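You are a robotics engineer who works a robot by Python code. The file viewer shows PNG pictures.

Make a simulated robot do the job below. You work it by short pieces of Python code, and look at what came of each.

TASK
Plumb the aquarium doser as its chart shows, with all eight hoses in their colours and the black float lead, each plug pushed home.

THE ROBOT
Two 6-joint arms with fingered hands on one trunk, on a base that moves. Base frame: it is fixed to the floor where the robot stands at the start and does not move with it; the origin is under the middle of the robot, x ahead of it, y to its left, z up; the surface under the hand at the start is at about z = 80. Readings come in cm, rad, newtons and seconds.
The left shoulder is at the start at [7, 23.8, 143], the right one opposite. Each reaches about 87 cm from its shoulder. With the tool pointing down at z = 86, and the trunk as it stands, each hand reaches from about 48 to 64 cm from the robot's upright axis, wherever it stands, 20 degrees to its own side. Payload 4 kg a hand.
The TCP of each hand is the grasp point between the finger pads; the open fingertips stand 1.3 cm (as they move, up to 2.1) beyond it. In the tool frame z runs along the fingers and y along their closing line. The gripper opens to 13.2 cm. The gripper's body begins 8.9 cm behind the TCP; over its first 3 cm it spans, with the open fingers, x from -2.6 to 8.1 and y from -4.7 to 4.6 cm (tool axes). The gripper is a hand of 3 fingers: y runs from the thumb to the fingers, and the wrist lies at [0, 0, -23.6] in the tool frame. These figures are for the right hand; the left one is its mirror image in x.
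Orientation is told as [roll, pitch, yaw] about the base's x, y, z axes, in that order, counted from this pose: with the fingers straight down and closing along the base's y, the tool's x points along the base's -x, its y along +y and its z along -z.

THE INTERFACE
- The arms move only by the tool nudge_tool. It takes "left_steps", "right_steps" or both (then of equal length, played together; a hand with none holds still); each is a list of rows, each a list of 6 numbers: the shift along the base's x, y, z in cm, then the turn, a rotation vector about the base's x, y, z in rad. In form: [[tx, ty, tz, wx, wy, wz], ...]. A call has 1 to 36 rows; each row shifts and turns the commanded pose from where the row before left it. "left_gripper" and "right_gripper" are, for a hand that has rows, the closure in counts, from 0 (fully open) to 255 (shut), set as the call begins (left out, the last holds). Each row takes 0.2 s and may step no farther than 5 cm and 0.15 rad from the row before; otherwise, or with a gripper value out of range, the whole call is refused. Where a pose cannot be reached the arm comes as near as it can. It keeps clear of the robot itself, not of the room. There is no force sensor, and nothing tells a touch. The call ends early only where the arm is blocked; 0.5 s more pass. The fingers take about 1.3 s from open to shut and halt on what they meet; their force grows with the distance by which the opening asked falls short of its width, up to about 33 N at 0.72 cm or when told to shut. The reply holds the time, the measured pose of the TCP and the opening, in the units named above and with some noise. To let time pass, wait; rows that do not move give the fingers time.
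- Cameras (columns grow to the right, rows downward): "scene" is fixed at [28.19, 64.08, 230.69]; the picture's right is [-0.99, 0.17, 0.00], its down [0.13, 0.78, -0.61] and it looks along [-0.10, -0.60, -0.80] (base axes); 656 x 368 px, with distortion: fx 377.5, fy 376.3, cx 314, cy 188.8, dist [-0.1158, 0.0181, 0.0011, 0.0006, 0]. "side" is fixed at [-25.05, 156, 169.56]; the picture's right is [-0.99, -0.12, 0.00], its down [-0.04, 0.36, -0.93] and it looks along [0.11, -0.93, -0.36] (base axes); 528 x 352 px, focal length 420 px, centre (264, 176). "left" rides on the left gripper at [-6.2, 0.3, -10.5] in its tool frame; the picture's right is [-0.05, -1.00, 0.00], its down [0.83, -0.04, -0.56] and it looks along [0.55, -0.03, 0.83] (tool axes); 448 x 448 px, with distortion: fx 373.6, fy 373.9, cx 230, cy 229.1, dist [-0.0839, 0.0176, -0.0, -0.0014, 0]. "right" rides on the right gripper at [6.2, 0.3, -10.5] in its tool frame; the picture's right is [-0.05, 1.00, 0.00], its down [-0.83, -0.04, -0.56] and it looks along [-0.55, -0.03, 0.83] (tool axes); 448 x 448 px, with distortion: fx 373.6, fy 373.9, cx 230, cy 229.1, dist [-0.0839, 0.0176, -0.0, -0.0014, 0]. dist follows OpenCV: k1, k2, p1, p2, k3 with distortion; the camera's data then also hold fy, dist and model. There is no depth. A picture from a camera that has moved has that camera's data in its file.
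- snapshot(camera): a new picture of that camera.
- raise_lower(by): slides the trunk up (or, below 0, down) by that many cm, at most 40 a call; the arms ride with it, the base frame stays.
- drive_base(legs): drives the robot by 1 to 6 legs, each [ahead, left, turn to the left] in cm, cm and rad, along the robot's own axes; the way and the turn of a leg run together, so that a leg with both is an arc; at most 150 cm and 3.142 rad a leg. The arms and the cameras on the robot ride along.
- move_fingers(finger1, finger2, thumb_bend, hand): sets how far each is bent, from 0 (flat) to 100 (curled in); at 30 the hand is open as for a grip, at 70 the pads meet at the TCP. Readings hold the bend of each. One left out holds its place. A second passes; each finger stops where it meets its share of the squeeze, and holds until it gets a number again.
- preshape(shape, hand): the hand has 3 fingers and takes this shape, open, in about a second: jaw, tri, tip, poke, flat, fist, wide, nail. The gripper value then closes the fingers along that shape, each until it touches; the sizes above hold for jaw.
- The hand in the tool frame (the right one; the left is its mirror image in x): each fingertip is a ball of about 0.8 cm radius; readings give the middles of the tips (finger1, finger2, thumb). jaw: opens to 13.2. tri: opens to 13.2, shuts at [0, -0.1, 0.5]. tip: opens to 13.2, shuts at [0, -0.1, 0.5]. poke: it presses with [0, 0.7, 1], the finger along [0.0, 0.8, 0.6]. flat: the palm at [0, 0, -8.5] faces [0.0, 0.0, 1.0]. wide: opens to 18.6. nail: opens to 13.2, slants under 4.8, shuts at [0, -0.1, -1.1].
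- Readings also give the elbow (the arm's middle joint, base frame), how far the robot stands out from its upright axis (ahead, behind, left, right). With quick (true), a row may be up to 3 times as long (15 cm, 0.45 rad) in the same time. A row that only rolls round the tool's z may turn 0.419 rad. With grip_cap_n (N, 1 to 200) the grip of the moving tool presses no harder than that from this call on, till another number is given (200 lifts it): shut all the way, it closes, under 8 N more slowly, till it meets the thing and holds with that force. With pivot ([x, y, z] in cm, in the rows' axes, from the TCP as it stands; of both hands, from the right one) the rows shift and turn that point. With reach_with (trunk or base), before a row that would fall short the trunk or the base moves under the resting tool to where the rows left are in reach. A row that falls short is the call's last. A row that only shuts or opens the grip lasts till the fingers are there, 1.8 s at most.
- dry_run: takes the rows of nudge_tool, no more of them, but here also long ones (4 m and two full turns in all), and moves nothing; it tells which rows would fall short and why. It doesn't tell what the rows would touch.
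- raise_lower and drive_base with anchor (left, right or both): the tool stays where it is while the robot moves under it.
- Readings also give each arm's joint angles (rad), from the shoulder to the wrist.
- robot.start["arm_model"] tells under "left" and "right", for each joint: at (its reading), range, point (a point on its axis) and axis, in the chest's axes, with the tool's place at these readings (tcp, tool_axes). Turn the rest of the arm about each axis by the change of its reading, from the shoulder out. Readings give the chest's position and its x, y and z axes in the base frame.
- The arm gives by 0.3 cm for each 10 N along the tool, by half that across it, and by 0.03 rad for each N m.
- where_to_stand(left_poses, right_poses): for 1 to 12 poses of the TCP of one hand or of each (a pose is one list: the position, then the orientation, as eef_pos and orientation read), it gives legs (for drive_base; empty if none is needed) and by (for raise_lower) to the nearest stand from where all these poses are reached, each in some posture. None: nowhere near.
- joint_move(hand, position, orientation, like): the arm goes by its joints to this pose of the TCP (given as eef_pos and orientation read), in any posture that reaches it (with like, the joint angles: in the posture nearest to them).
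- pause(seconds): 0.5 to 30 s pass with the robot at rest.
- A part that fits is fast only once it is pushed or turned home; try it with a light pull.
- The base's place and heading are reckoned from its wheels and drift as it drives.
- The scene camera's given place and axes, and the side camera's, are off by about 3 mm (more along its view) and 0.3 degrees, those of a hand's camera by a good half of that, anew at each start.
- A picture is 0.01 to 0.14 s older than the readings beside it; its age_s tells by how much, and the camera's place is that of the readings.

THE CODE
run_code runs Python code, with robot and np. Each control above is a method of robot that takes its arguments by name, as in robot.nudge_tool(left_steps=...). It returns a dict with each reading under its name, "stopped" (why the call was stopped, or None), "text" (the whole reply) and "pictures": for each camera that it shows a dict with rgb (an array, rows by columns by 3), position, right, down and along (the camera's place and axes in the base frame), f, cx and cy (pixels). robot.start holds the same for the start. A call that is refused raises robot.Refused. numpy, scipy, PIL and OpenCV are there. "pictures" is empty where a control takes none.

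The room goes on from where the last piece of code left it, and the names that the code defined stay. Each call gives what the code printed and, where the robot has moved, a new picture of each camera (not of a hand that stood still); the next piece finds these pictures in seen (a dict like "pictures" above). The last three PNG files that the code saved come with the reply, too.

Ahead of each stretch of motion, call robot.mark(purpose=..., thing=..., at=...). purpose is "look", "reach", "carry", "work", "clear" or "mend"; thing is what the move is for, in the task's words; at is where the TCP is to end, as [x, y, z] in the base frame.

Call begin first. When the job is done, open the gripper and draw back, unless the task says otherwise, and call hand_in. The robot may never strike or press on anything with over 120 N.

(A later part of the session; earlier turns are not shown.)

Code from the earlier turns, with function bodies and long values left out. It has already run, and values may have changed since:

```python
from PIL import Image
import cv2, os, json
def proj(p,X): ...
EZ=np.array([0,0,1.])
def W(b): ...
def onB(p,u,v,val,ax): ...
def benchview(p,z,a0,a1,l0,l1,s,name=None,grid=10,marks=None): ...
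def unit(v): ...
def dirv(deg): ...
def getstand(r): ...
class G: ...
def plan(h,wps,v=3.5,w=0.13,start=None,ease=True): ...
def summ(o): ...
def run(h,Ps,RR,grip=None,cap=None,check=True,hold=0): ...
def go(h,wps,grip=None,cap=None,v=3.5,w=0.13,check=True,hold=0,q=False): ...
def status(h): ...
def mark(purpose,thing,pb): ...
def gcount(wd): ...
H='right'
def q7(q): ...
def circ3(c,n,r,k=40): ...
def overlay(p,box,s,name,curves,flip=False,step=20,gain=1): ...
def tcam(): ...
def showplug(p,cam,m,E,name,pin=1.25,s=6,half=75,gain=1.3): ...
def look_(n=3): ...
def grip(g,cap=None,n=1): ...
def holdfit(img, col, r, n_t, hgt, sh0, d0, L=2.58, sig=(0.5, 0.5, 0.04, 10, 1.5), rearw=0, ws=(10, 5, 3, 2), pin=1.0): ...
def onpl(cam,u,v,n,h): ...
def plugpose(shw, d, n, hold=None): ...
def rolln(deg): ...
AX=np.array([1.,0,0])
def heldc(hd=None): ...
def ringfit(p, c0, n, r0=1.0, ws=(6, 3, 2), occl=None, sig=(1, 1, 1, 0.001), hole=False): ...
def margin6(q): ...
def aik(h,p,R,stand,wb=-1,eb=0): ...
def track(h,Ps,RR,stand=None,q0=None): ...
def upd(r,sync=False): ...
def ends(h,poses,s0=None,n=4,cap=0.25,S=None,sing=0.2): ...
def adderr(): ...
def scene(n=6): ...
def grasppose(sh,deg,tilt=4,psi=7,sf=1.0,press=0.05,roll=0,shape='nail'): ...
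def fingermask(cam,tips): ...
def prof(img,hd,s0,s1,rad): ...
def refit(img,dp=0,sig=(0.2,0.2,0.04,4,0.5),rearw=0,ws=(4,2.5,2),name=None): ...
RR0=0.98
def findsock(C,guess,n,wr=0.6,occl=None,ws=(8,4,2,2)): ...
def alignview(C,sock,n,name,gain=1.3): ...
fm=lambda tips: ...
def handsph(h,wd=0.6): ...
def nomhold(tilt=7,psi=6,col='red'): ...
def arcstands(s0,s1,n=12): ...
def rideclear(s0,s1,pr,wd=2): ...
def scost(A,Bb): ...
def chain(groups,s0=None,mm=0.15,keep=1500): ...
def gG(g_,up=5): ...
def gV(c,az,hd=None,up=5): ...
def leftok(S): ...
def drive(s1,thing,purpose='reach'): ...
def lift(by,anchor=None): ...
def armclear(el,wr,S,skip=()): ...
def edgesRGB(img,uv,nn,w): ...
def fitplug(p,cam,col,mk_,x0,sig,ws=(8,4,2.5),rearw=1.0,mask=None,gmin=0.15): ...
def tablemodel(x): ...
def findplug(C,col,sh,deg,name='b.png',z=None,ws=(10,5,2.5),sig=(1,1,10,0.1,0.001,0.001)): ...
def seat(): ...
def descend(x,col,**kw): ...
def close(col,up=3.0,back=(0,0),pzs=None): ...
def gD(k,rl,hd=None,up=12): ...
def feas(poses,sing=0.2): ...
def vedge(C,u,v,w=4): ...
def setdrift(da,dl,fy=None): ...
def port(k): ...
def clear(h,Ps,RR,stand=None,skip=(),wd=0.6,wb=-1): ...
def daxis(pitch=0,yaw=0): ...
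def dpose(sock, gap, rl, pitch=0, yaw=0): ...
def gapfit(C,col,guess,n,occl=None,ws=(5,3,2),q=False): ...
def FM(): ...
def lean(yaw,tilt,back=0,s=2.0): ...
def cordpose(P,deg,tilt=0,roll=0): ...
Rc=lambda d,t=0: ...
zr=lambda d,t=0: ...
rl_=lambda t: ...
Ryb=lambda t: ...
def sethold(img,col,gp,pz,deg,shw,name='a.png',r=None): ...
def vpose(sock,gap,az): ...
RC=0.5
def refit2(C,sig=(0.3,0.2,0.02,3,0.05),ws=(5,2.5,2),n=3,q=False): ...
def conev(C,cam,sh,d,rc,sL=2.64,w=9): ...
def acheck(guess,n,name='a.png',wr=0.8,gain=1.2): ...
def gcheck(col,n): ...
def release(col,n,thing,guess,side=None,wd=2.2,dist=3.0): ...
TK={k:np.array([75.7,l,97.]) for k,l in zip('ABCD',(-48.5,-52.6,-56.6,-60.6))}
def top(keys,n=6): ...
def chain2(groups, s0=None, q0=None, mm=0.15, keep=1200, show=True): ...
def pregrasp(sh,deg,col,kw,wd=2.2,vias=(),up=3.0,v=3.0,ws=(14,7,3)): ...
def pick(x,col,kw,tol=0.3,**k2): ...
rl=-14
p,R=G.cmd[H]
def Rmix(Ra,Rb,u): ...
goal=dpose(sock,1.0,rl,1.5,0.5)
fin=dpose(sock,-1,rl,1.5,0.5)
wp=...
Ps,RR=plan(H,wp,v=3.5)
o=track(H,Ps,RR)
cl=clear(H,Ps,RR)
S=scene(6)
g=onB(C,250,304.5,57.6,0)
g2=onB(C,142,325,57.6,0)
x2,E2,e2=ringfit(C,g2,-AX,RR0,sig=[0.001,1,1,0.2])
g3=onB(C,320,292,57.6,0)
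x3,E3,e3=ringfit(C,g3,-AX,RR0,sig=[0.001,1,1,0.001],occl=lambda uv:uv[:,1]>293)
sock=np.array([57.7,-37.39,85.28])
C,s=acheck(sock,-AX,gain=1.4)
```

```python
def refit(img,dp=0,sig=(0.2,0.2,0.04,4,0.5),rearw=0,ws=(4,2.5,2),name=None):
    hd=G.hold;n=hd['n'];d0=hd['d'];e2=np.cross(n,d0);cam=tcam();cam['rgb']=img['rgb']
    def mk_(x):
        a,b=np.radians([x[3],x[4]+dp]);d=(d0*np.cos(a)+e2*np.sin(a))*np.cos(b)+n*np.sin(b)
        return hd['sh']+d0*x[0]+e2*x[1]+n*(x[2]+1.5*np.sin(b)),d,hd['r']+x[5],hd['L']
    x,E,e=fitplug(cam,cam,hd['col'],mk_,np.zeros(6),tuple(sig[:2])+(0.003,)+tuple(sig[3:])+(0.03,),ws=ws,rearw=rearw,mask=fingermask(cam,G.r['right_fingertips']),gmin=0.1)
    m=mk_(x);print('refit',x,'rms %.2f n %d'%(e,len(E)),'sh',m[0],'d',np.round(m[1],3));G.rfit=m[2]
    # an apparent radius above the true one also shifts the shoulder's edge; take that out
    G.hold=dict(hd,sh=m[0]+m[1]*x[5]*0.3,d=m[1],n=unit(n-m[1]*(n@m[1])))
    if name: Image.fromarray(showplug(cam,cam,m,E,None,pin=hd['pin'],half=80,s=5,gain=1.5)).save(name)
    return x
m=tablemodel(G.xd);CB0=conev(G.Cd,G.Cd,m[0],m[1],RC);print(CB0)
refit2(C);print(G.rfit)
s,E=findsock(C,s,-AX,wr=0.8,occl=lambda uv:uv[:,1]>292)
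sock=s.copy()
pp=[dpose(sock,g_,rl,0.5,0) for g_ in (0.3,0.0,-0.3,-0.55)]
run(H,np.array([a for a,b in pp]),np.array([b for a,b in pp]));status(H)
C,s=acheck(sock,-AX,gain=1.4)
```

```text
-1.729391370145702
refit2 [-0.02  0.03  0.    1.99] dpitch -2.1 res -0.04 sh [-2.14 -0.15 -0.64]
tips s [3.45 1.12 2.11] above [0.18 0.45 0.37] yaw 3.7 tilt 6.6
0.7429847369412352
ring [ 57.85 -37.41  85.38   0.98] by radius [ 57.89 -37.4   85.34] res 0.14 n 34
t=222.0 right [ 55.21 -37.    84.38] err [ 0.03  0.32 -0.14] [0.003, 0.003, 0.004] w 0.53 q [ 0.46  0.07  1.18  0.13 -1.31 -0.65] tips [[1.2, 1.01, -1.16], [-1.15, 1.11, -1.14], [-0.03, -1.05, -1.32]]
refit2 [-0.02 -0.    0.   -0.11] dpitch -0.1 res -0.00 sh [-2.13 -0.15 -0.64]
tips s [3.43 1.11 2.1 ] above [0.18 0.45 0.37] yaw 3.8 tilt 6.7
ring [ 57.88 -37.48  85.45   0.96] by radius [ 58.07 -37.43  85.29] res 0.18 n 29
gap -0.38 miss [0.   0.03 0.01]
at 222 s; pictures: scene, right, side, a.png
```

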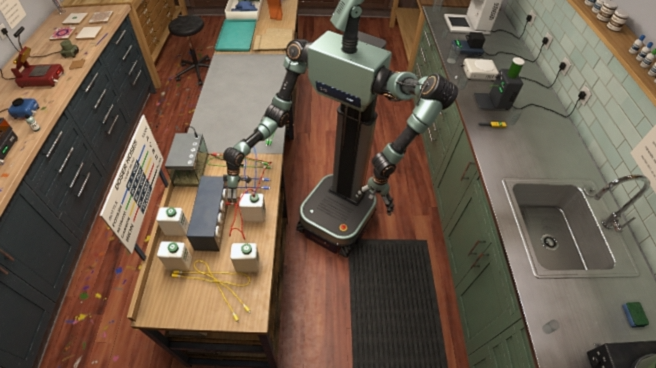

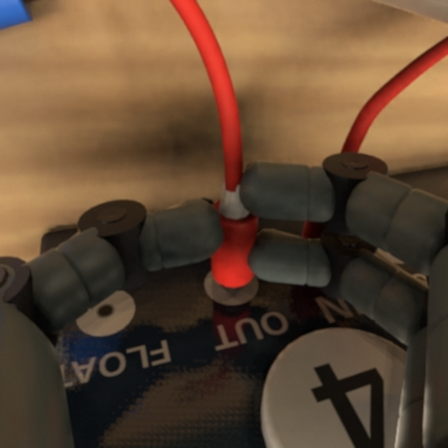

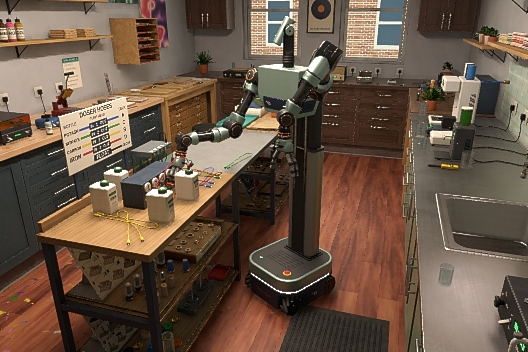

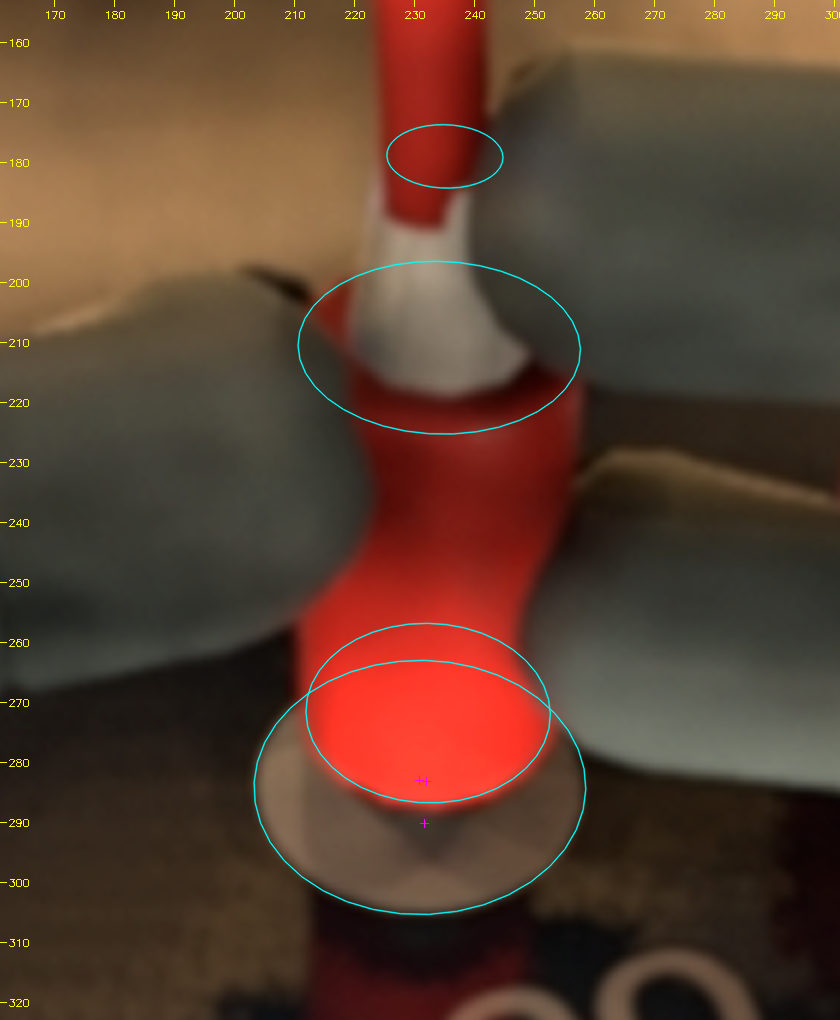

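```python
def push(d,dist,extra=(0,0,0)):
    p,R=G.cmd[H];d=np.array(d,float);e=np.array(extra,float);n=int(np.ceil(dist/0.33))
    run(H,np.array([p+d*dist*(i+1)/n+e*(i+1)/n for i in range(n)]),np.array([R]*n),hold=1);status(H)
push(daxis(),1.0,(0,-0.02,0.04))
C,x,y=gcheck('red',-AX)
```

```text
t=223.3 right [ 56.04 -36.83  84.27] err [-0.15  0.53 -0.29] [0.002, 0.007, 0.004] w 0.42 q [ 0.48  0.09  1.13  0.15 -1.3  -0.66] tips [[1.17, 0.8, -1.23], [-1.15, 1.11, -1.14], [0.02, -1.16, -1.17]]
refit2 [-0.14 -0.02 -0.   -0.58] dpitch -4.2 res -0.29 sh [-1.98 -0.17 -0.55]
tips s [3.29 1.02 1.99] above [0.11 0.48 0.18] yaw 4.6 tilt 10.9
ring [ 58.36 -37.39  85.19   1.01] gap -0.033 lat 0.013 r 0.693 yaw 1.5 rms 0.23
at 223 s; pictures: scene, right, side, a.png
```

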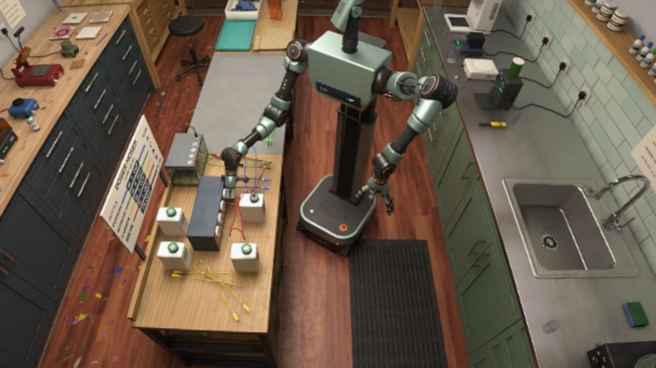

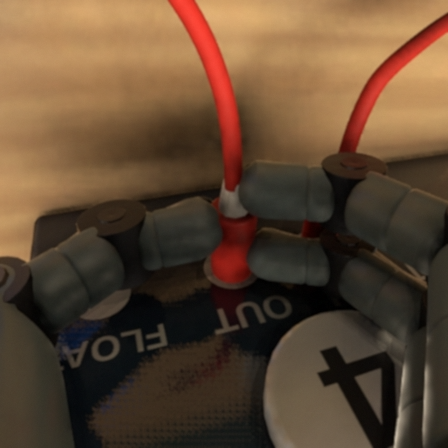

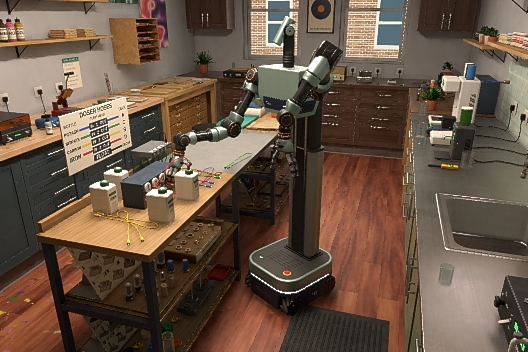

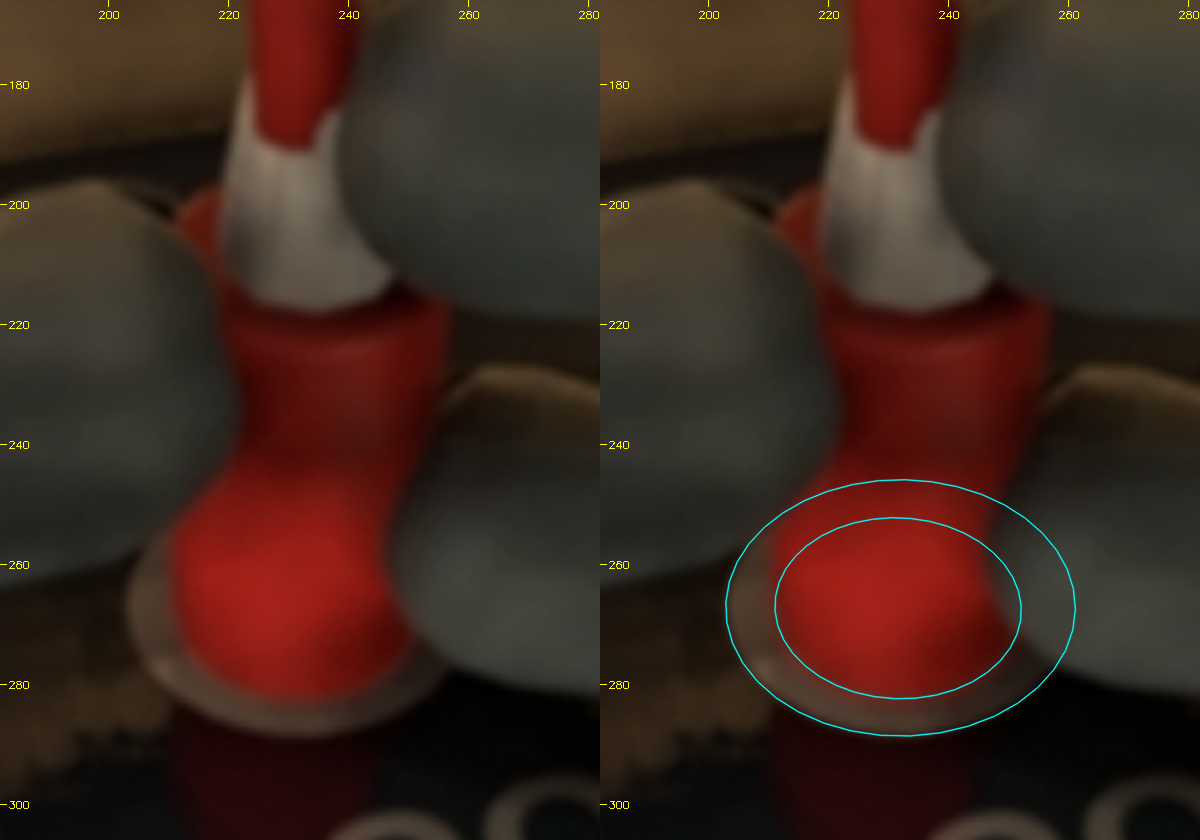

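```python
C=release('red',-AX,'red hose plug in doser OUT 4',np.array([57.85,-37.4,85.3]),wd=1.8,dist=3.5)
x,y=gapfit(C,'red',np.array([57.85,-34.15,85.3]),-AX,occl=FM(),ws=(6,3,2))
S=scene(8);benchview(S,80.6,30,85,-95,-30,15,'b.png')
```

```text
t=225.3 right [ 55.56 -38.03  87.87] err [ 0.22  0.37 -0.  ] [0.004, -0.0, 0.004] w 1.89 q [ 0.44  0.1   1.31  0.16 -1.43 -0.64] tips [[1.27, 1.77, -1.14], [-1.17, 1.71, -1.12], [-0.03, -1.82, -1.19]]
ring [ 57.85 -37.39  85.13   0.98] gap 0.079 lat 0.027 r 0.717 yaw 0.1 rms 0.37
numpy/_core/fromnumeric.py:3860: RuntimeWarning: Mean of empty slice.
  return _methods._mean(a, axis=axis, dtype=dtype,
numpy/_core/_methods.py:144: RuntimeWarning: invalid value encountered in scalar divide
  ret = ret.dtype.type(ret / rcount)
ring [ 57.85 -34.15  85.3    0.98] gap 0.044 lat -0.046 r 0.711 yaw 0.7 rms 0.26
at 225 s; pictures: scene, right, side, a.png, b.png
```

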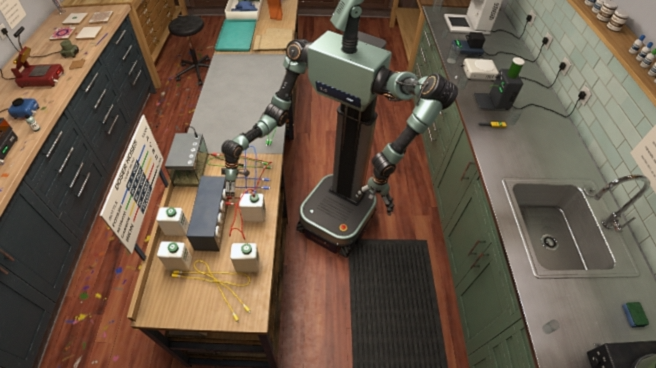

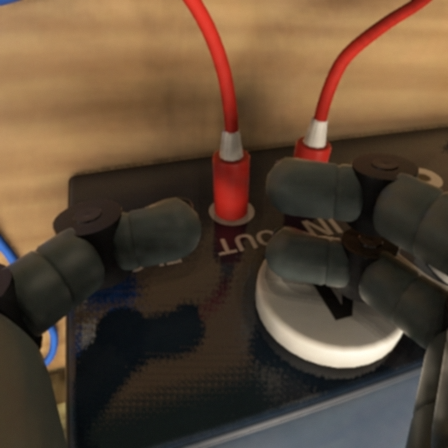

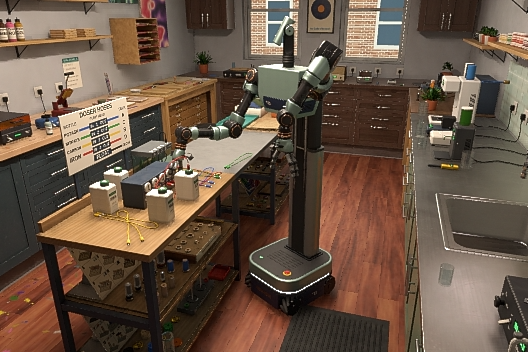

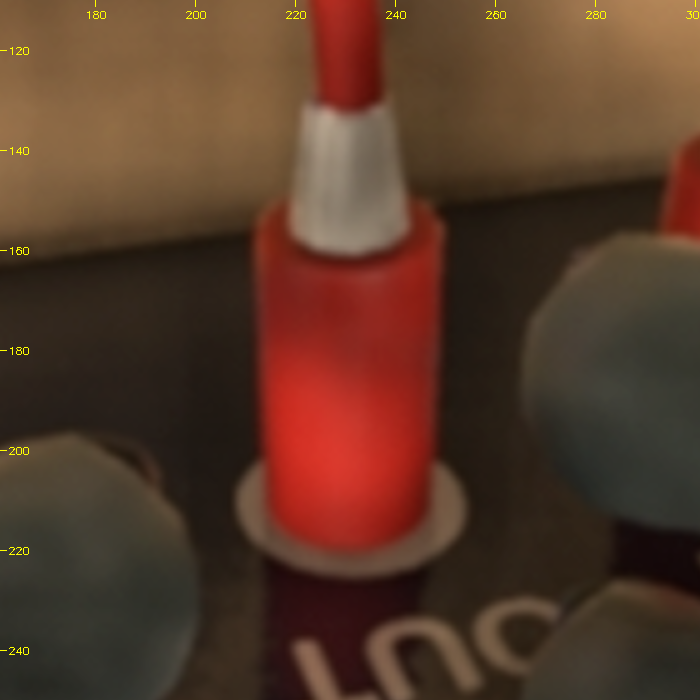

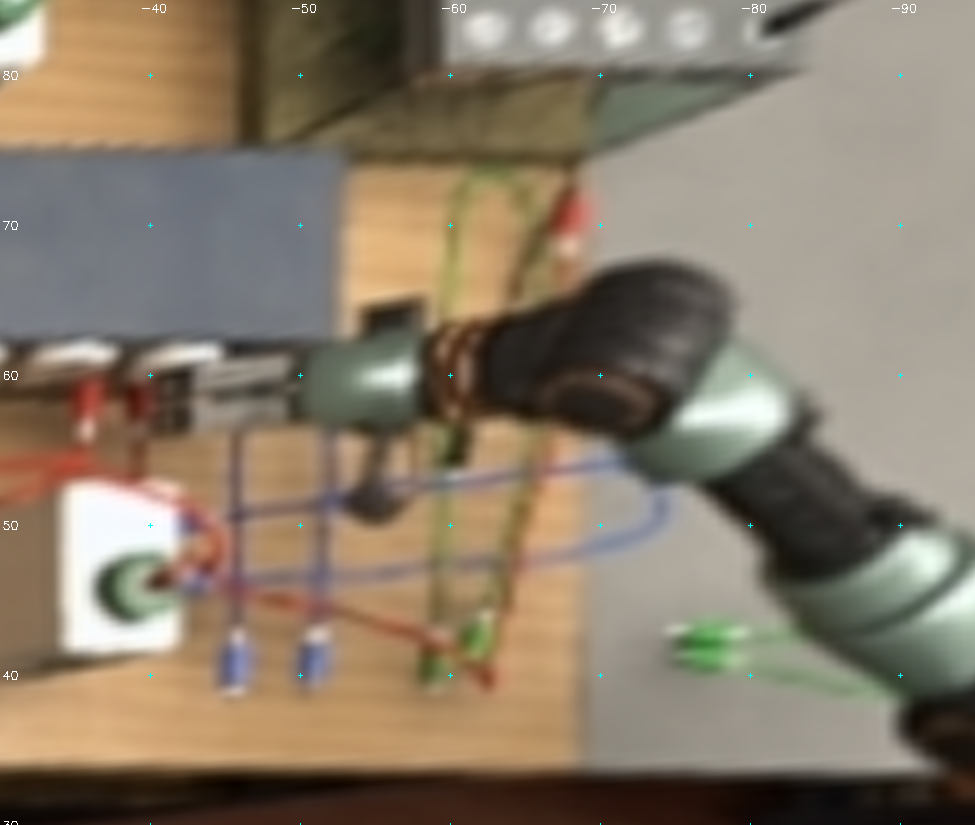

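```python
s0=getstand(G.r);p,R=G.cmd[H]
goal=(np.array([54,-58,94.]),Rc(0,-18));print(aik(H,*goal,s0,-1)[:2])
Ps,RR=plan(H,[(p+[-0.3,-2.5,4],R),(np.array([54.5,-48,94]),Rmix(R,goal[1],0.5)),goal],v=3.5);o=track(H,Ps,RR);cl=clear(H,Ps,RR,wd=5);print(summ(o),cl,clear(H,Ps,RR,wd=1.8))
```

```text
(array([ 0.22,  0.63,  1.66,  0.94, -1.99, -0.42]), np.float64(0.015674052772657987))
rows 8 minmargin 0.02@7 maxstep 0.22 endq [ 0.22  0.63  1.66  0.94 -1.99 -0.42] elbowz 106 {'doser': (1.0, 0, 1), 'FR': (3.2, 0, 8), 'heads': (0.03, 0, 1)} {'doser': (0.9, 0, 1), 'FR': (3.3, 0, 8), 'heads': (-0.05, 0, 1)}
at 225 s; pictures: none, as the robot has not moved
```

```python
goal=(np.array([54,-57,92.5]),Rc(0,-12));print(aik(H,*goal,s0,-1)[:2])
Ps,RR=plan(H,[(p+[-1.1,-1.2,0.8],R),(np.array([54,-46,92]),Rmix(R,goal[1],0.45)),goal],v=3.5);o=track(H,Ps,RR);cl=clear(H,Ps,RR,wd=2);print(summ(o),cl)
if min(x_[1] for x_ in o)>0.05:
    mark('reach','second red hose, other plug',[70,-69,80])
    run(H,Ps,RR,grip=gcount(2.2));status(H)
    C=look_(6);Image.fromarray(cv2.resize(C['rgb'],None,fx=2,fy=2,interpolation=cv2.INTER_CUBIC)).save('a.png')
    benchview(C,80.4,42,78,-78,-42,26,'b.png',grid=5)
```

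```text
(array([ 0.19,  0.56,  1.71,  0.78, -1.96, -0.44]), np.float64(0.045667296774297705))
rows 7 minmargin 0.05@6 maxstep 0.24 endq [ 0.19  0.56  1.71  0.78 -1.96 -0.44] elbowz 105 {'doser': (1.8, 2, 5), 'FR': (2.5, 0, 8), 'heads': (0.95, 0, 1)}
at 225 s; pictures: none, as the robot has not moved
```

```python
goal=(np.array([53,-57,91.]),Rc(0,-7));print(aik(H,*goal,s0,-1)[:2])
Ps,RR=plan(H,[(p+[-1.1,-1.2,0.8],R),(np.array([53.5,-46,91]),Rmix(R,goal[1],0.45)),goal],v=3.5);o=track(H,Ps,RR);cl=clear(H,Ps,RR,wd=2);print(summ(o),cl)
if min(x_[1] for x_ in o)>0.05:
    mark('reach','second red hose, other plug',[70,-69,80])
    run(H,Ps,RR,grip=gcount(2.2));status(H)
    C=look_(6);Image.fromarray(cv2.resize(C['rgb'],None,fx=2,fy=2,interpolation=cv2.INTER_CUBIC)).save('a.png')
    benchview(C,80.4,42,78,-78,-42,26,'b.png',grid=5)
```

```text
(array([ 0.13,  0.51,  1.79,  0.65, -1.93, -0.44]), np.float64(0.08153849482767983))
rows 7 minmargin 0.08@6 maxstep 0.24 endq [ 0.13  0.51  1.79  0.65 -1.93 -0.44] elbowz 105 {'doser': (1.9, 0, 1), 'FR': (2.5, 0, 8), 'heads': (0.94, 0, 1)}
t=227.2 right [ 53.15 -56.71  90.69] err [ 0.15  0.29 -0.31] [0.004, 0.002, 0.001] w 2.14 q [ 0.21  0.44  1.67  0.56 -1.94 -0.5 ] tips [[1.22, 1.95, -1.08], [-1.2, 1.83, -1.17], [0.02, -2.09, -1.19]]
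at 227 s; pictures: scene, right, side, a.png, b.png
```

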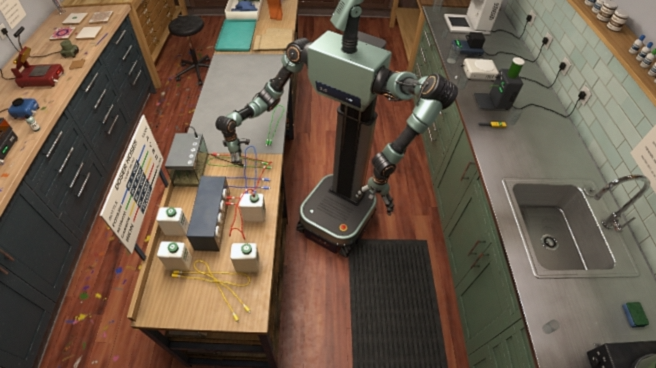

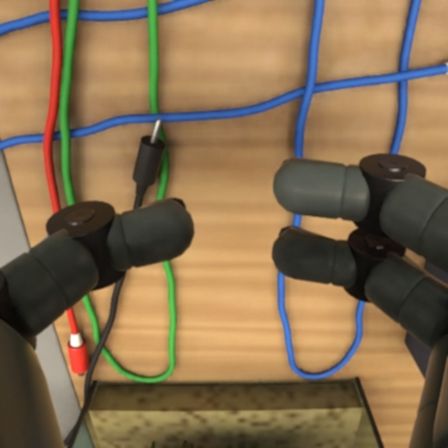

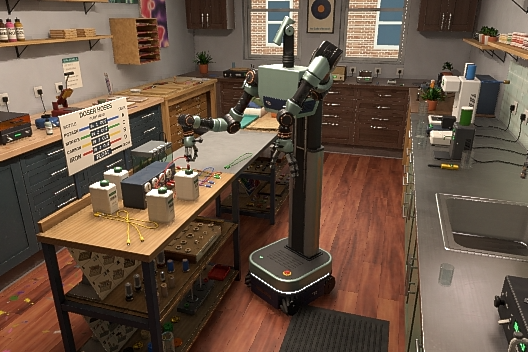

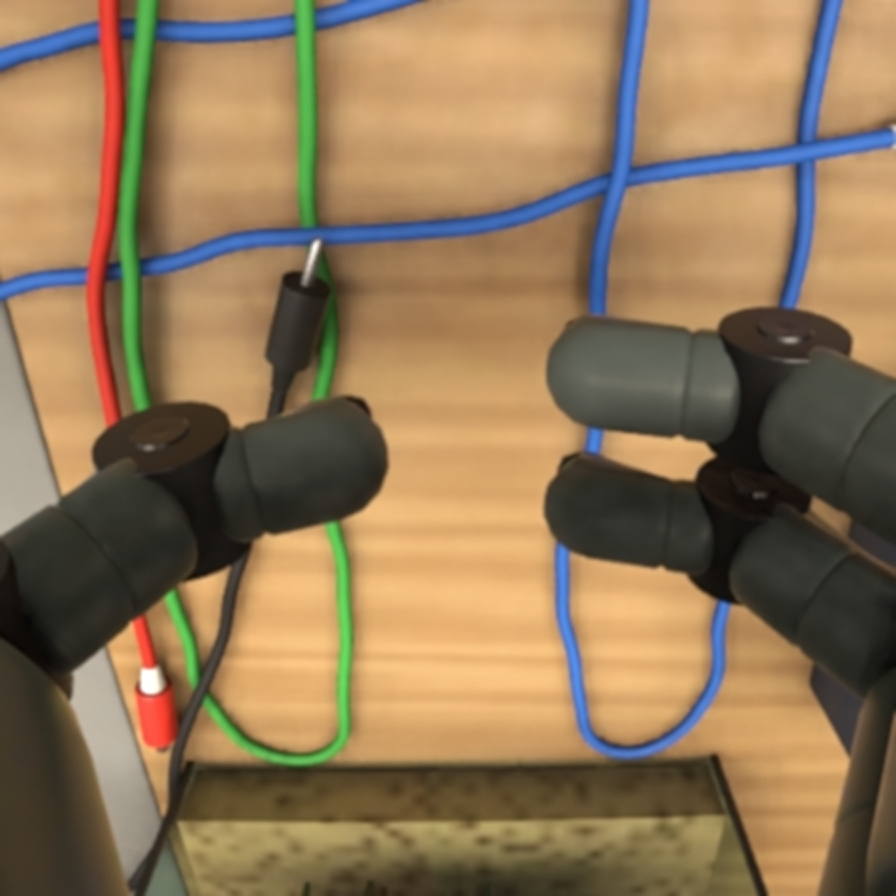

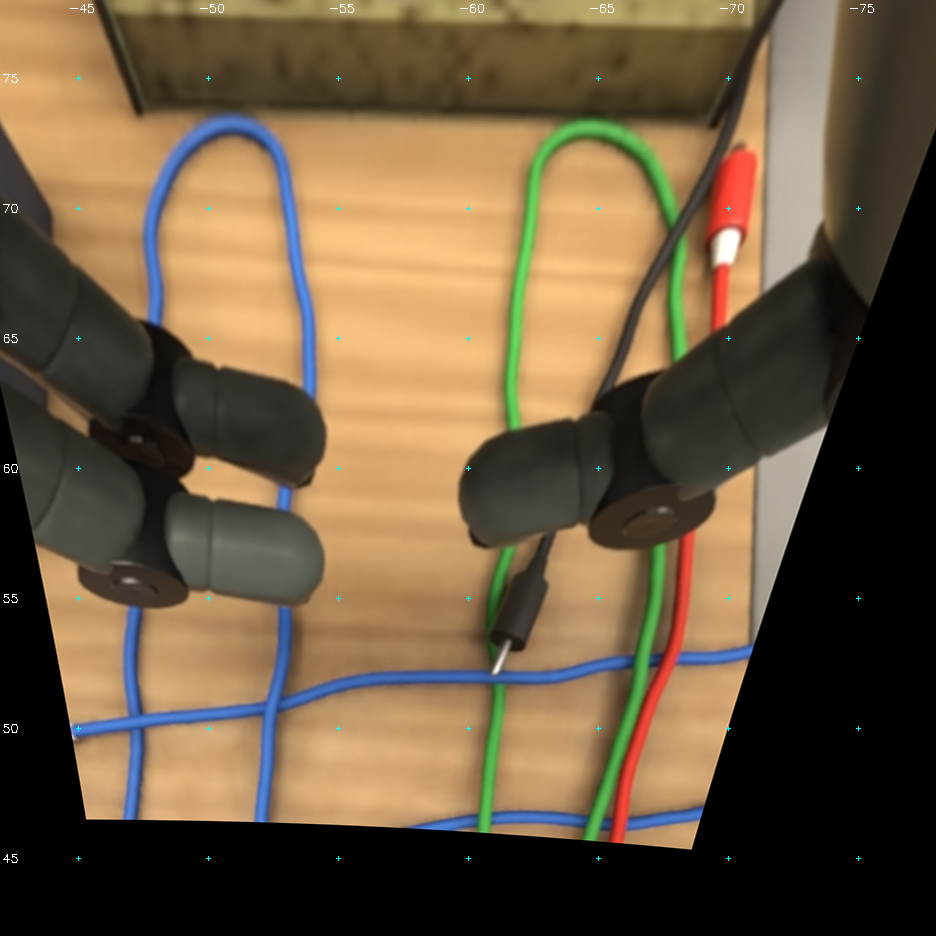

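```python
setdrift(0.0,-1.0)
s0=getstand(G.r)
kw=dict(tilt=6,psi=4,sf=1.0,press=0.15)
g0=grasppose([71.7,-70.4,80.69],-6,**kw);g1=grasppose([71.7,-73,80.69],-10,**kw)
for dh in (0,-4,-8):
    s_=s0+[0,0,dh,0]
    print(dh,[(round(float(aik(H,p_,R_,s_,-1)[1]),2),np.round(aik(H,p_,R_,s_,-1)[0][[2,3,4,5]],2).tolist()) for p_,R_ in [g0,g1]+gV(TK['D']+G.dr,160)+gV(TK['D']+G.dr,172)])
print(clear(H,[g0[0]+[0,0,1],g1[0]],[g0[1],g1[1]],wd=2.2))
```

```text
0 [(0.66, [1.3, 0.72, -1.29, -0.72]), (0.68, [1.32, 0.78, -1.25, -0.64]), (-0.0, [1.43, -1.17, -1.31, 3.0]), (0.14, [1.58, -1.1, -1.38, 2.86]), (0.01, [1.58, -1.08, -1.15, 2.99]), (0.15, [1.73, -0.97, -1.23, 2.86])]
-4 [(0.66, [1.42, 0.81, -1.34, -0.65]), (0.72, [1.44, 0.88, -1.29, -0.56]), (0.11, [1.55, -1.12, -1.36, 2.89]), (0.25, [1.68, -1.05, -1.43, 2.76]), (0.12, [1.7, -0.99, -1.21, 2.88]), (0.24, [1.83, -0.89, -1.3, 2.76])]
-8 [(0.63, [1.53, 0.91, -1.38, -0.57]), (0.71, [1.54, 1.0, -1.29, -0.48]), (0.22, [1.66, -1.06, -1.41, 2.78]), (0.35, [1.77, -1.0, -1.48, 2.66]), (0.22, [1.8, -0.91, -1.28, 2.79]), (0.32, [1.91, -0.81, -1.37, 2.68])]
{'table': (0.0, 1, 0), 'tank': (0.7, 0, 31), 'pF': (2.3, 0, 30)}
at 227 s; pictures: none, as the robot has not moved
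```

```python
p,R=G.cmd[H];print(clear(H,[p+[0,0,-6]],[R],s0+[0,0,-6,0],wd=2.2))
lift(-6)
kw=dict(tilt=7.5,psi=4,sf=1.0,press=0.15)
x=pregrasp([71.7,-70.4],-6,'red',kw,wd=2.0,up=3.5,v=3.5)
benchview(G.C,80.6,62,76,-77,-63,60,'b.png',grid=2)
```

```text
{}
t=228.5 right [ 53.21 -56.78  84.89] err [ 0.21  0.22 -0.11] [0.004, 0.002, 0.003] w 2.14 q [ 0.21  0.44  1.68  0.57 -1.94 -0.5 ] tips [[1.22, 1.95, -1.08], [-1.2, 1.83, -1.17], [0.02, -2.09, -1.19]]
[ -1.04 -75.05 128.99   0.99]
rows 8 minmargin 0.11@0 maxstep 0.12 endq [-0.13  1.05  1.59  0.93 -1.37 -0.52] elbowz 102 {'tank': (1.0, 7, 31), 'pF': (2.2, 7, 31)}
t=230.5 right [ 69.57 -70.26  83.32] err [ 0.08  0.21 -0.09] [0.002, -0.0, -0.001] w 2.08 q [ 0.02  0.92  1.5   0.8  -1.47 -0.6 ] tips [[1.12, 1.75, -1.12], [-1.27, 1.82, -1.14], [0.08, -1.89, -1.13]]
plug [ 71.61 -69.68  -4.37   0.74   2.64  80.69] rms 0.64 21
at 231 s; pictures: scene, right, left, side, a.png, b.png
```

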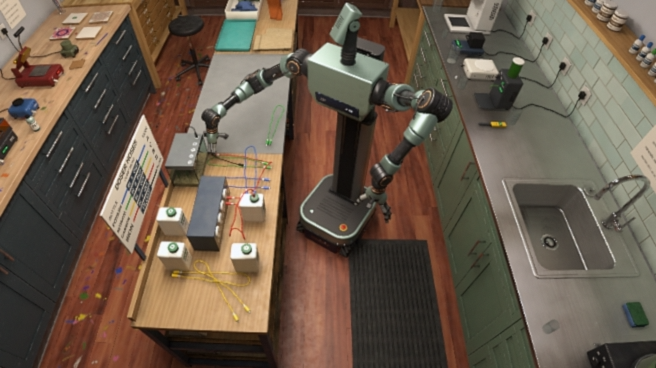

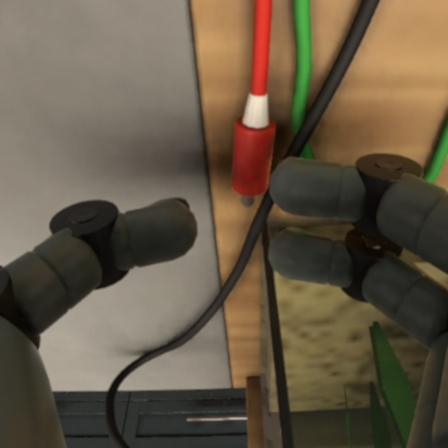

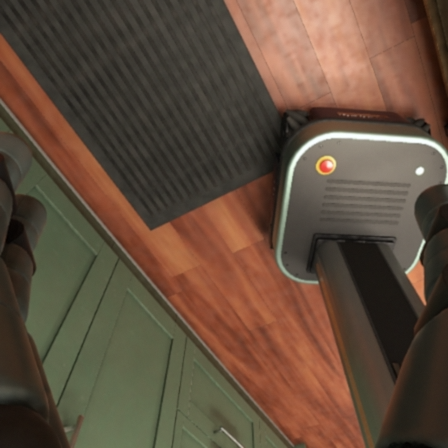

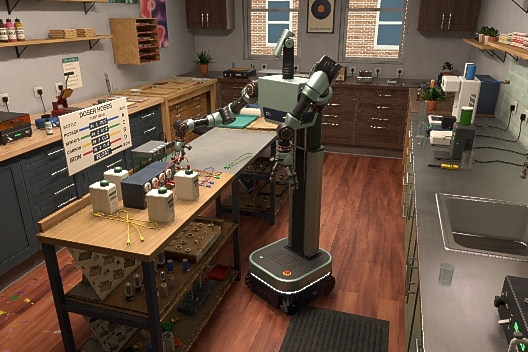

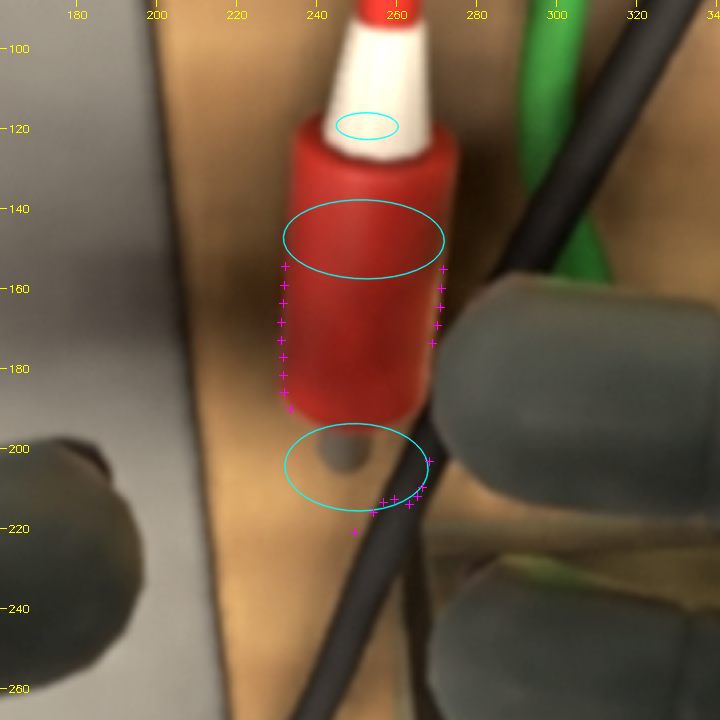

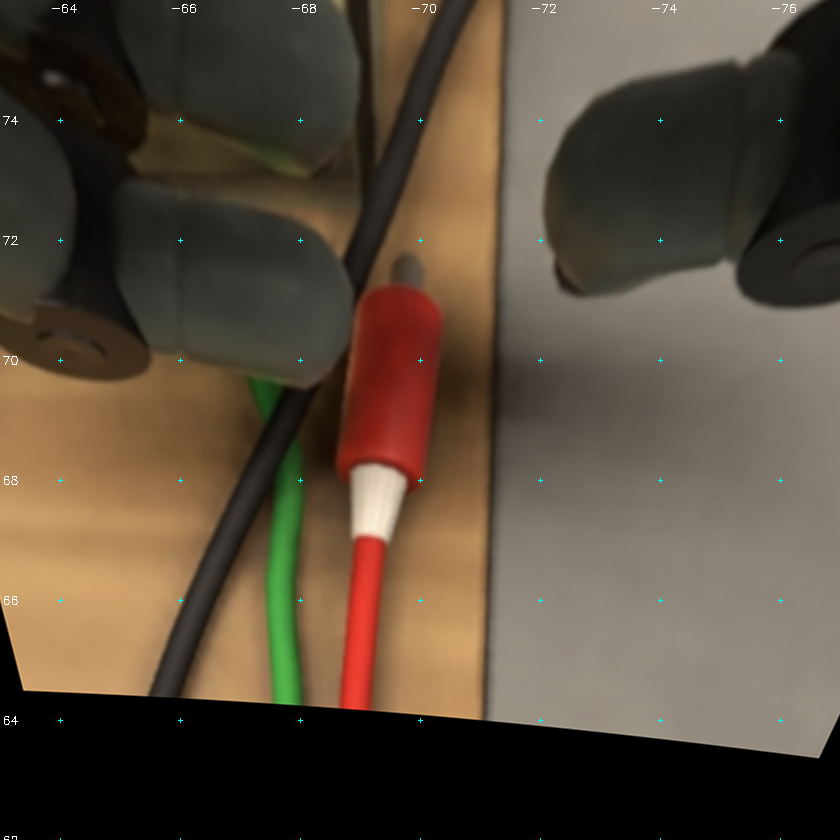

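```python
x=findplug(G.C,'red',[70.6,-69.67],-6,name=None,ws=(6,3,2))
g=grasppose([x[0],x[1],x[5]],x[2],tilt=7.5,psi=4,sf=1.45,press=0.15);lat=np.cross(EZ,dirv(x[2]))
f2=g[0]+G.off+g[1]@np.array(G.r['right_fingertips'][1]);print('finger2',f2,(f2-[x[0],x[1],0])@lat)
p0=g[0]-lat*((f2-[x[0],x[1],0])@lat-1.15);p0[2]+=81.72-f2[2]
Ps=np.array([p0+[0,0,1.5],p0+[0,0,0.4],p0,p0-lat*0.6+[0,0,-0.08],p0-lat*1.4+[0,0,-0.25],p0-lat*2.2+[0,0,-0.35],p0-lat*2.9+[0,0,-0.38]])
mark('work','second red hose plug, rake it clear of the black cable',Ps[-1])
run(H,Ps,np.array([g[1]]*len(Ps)));status(H)
G.C=look_(4);guess=np.array(x[:2])-lat[:2]*3.1
x=findplug(G.C,'red',guess,x[2]-5,name='a.png',ws=(16,8,3));benchview(G.C,80.6,62,76,-79,-65,50,'b.png',grid=2)
```

```text
plug [ 70.62 -69.66  -7.46   0.74   2.64  80.69] rms 0.36 35
finger2 [ 69.39 -67.63  81.17] 1.8529748818961442
t=232.3 right [ 67.7  -72.79  80.15] err [0.17 0.39 0.06] [0.008, -0.005, 0.001] w 2.13 q [-0.13  0.95  1.53  0.84 -1.35 -0.53] tips [[1.12, 1.75, -1.12], [-1.15, 1.94, -1.1], [0.08, -1.89, -1.13]]
plug [ 69.94 -73.23 -17.75   0.7    2.64  80.69] rms 0.39 38
at 232 s; pictures: scene, right, side, a.png, b.png
```

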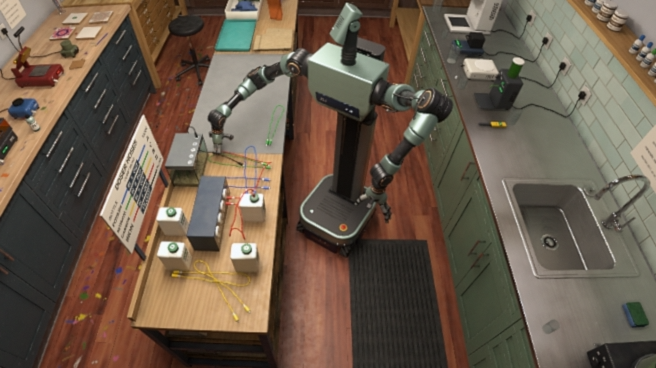

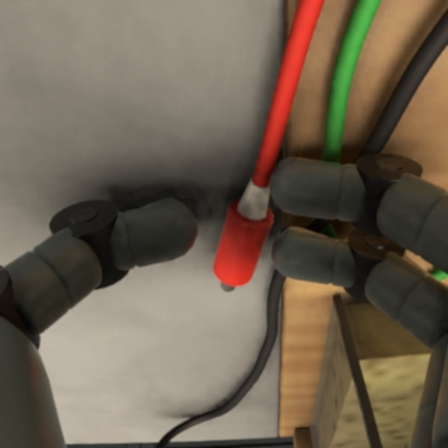

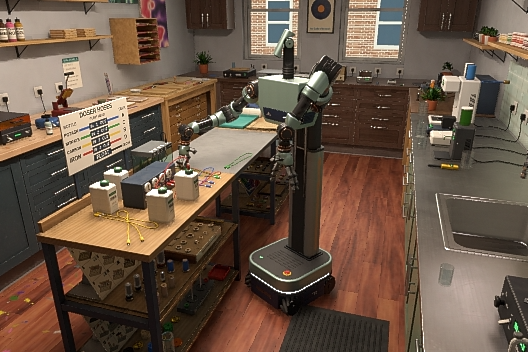

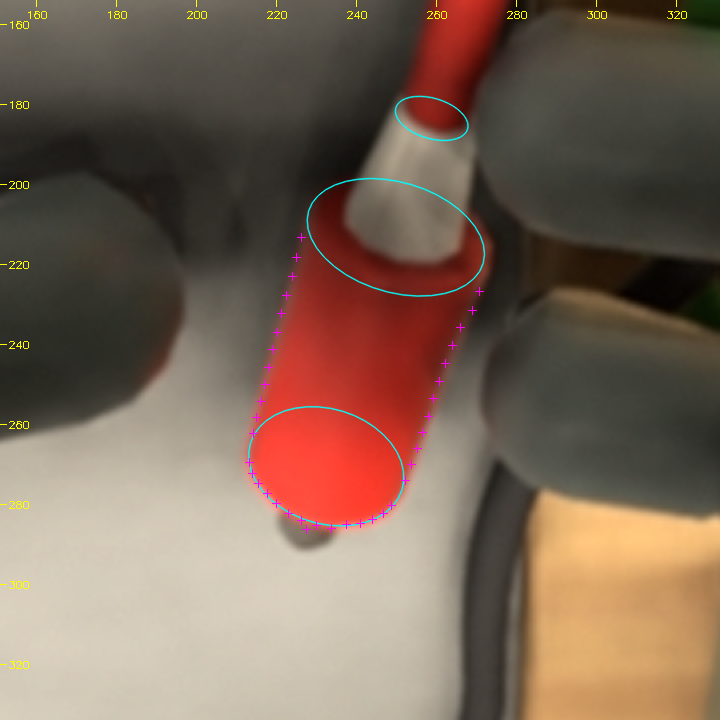

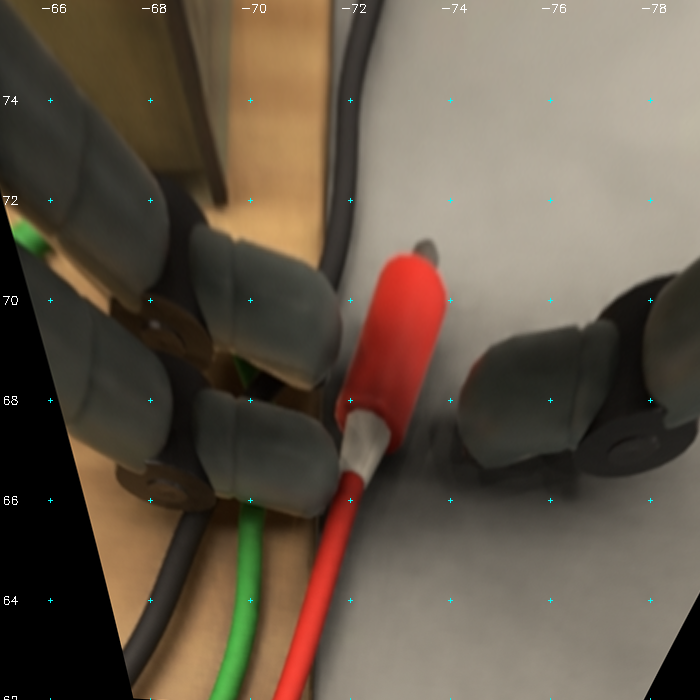

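```python
p,R=G.cmd[H]
run(H,np.array([p,p+lat*0.3,p+lat*0.6]),np.array([R]*3),grip=gcount(4.6),hold=1)
kw=dict(tilt=6,psi=4,sf=1.0,press=0.15)
g=grasppose([x[0],x[1],x[5]],x[2],**kw);p,R=G.cmd[H]
mark('reach','second red hose, other plug',g[0])
run(H,np.array([p+[0,0,0.7],p+[0,0,1.5]]),np.array([R]*2))
go(H,[(g[0]+[0,0,2.2],g[1])],grip=gcount(1.8),w=0.09)
G.C=look_(4)
x=findplug(G.C,'red',x[:2],x[2],name='a.png',ws=(16,8,3));benchview(G.C,80.6,62,76,-79,-65,50,'b.png',grid=2)
```

```text
t=236.0 right [ 67.88 -72.54  81.88] err [ 0.07  0.35 -0.19] [0.004, 0.004, -0.001] w 1.9 q [-0.09  0.97  1.53  0.88 -1.42 -0.36] tips [[1.26, 1.48, -1.18], [-1.23, 1.61, -1.2], [-0.05, -1.71, -1.46]]
plug [ 69.85 -73.   -18.6    0.7    2.64  80.69] rms 0.49 32
at 236 s; pictures: scene, right, side, a.png, b.png
```

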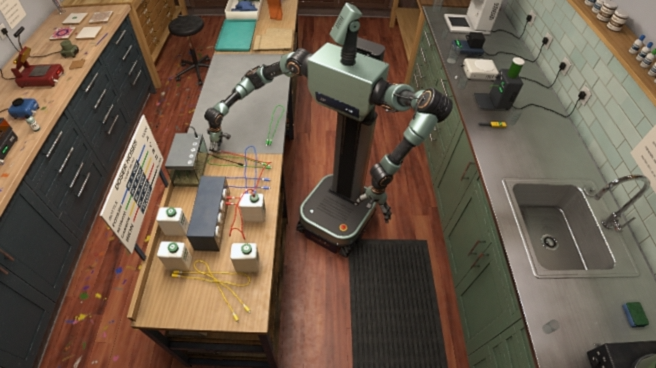

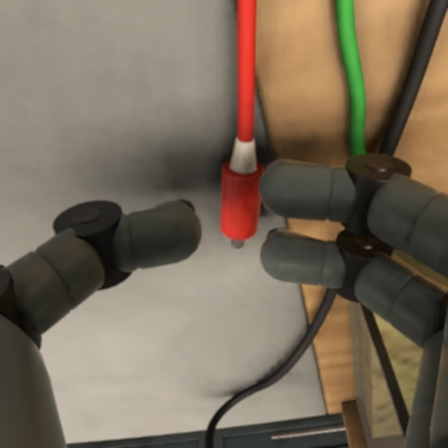

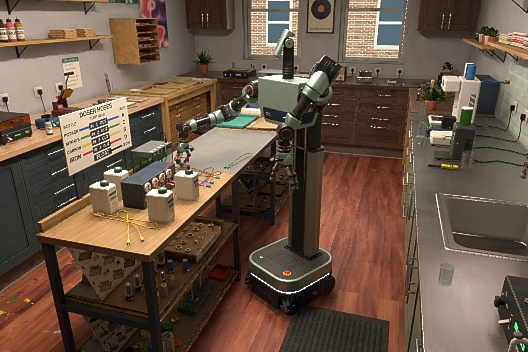

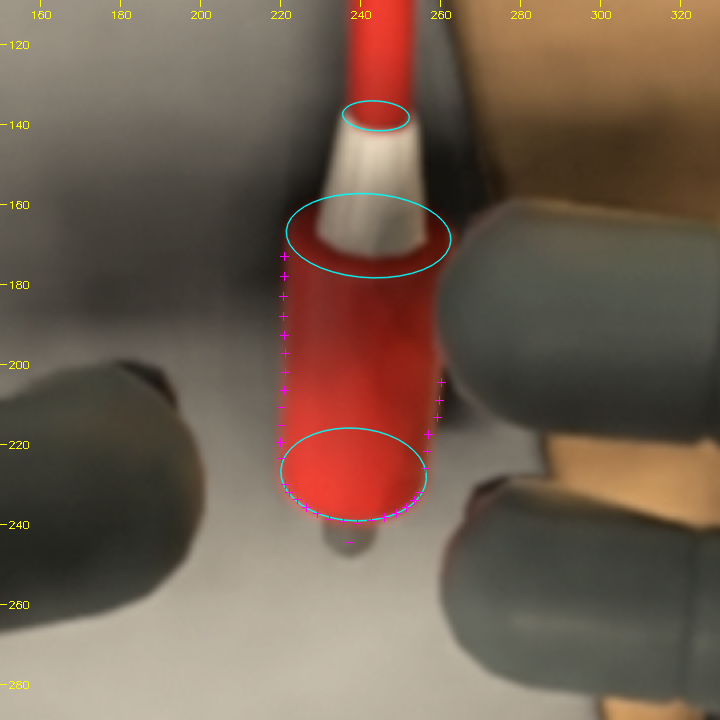

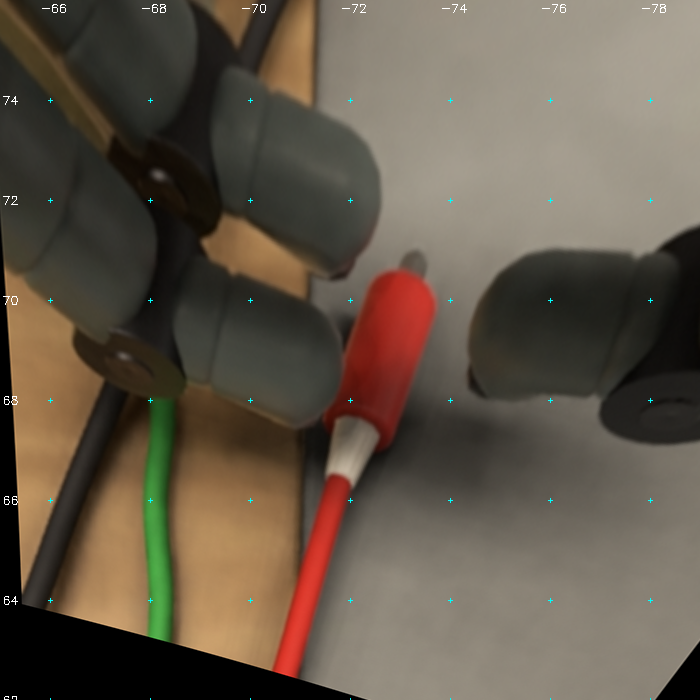

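```python
kw=dict(tilt=6,psi=4,sf=1.0,press=0.15,roll=1)
ok=pick(x,'red',kw)
def recal():
    global CB0
    m=tablemodel(G.xd);CB0=conev(G.Cd,G.Cd,m[0],m[1],RC);print('CB0',CB0);refit2(G.Ch)
if ok: recal()
```

```text
t=236.9 right [ 67.92 -72.23  79.76] err [ 0.2   0.37 -0.09] [-0.0, -0.003, 0.005] w 1.72 q [-0.07  0.91  1.49  0.81 -1.39 -0.39] tips [[1.2, 1.65, -1.15], [-1.21, 1.65, -1.06], [0.01, -1.8, -1.23]]
plug [ 69.85 -73.07 -20.52   0.71   2.64  80.69] rms 0.48 38
z 79.76 target 79.7975893754723
t=237.6 right [ 67.91 -72.2   79.77] err [ 0.18  0.41 -0.08] [0.001, -0.001, 0.008] w 1.01 q [-0.07  0.91  1.49  0.82 -1.39 -0.39] tips [[1.11, 1.17, -1.06], [-1.27, 1.28, -1.02], [-0.03, -1.37, -1.12]]
t=238.8 right [ 67.79 -72.26  82.69] err [ 0.06  0.35 -0.16] [0.0, -0.001, -0.002] w 0.64 q [-0.1   0.99  1.56  0.89 -1.41 -0.32] tips [[1.21, 1.09, -1.15], [-1.18, 1.17, -1.11], [0.05, -1.11, -1.2]]
pick z 79.78379468773615
hold [ 0.11  0.01 -0.    0.18 -0.02] rms 0.24 n 23 sh [-2.26 -0.17 -0.67] d [-0.99 -0.1   0.1 ]
tips s [3.61 1.25 2.25] above [0.13 0.34 0.26] yaw 5.7 tilt 6.0
CB0 -1.3262794082676286
refit2 [-0.02 -0.   -0.   -0.28] dpitch 1.4 res 0.02 sh [-2.25 -0.17 -0.71]
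tips s [3.59 1.23 2.22] above [0.18 0.34 0.28] yaw 6.0 tilt 4.6
at 239 s; pictures: scene, right, side, a.png
```

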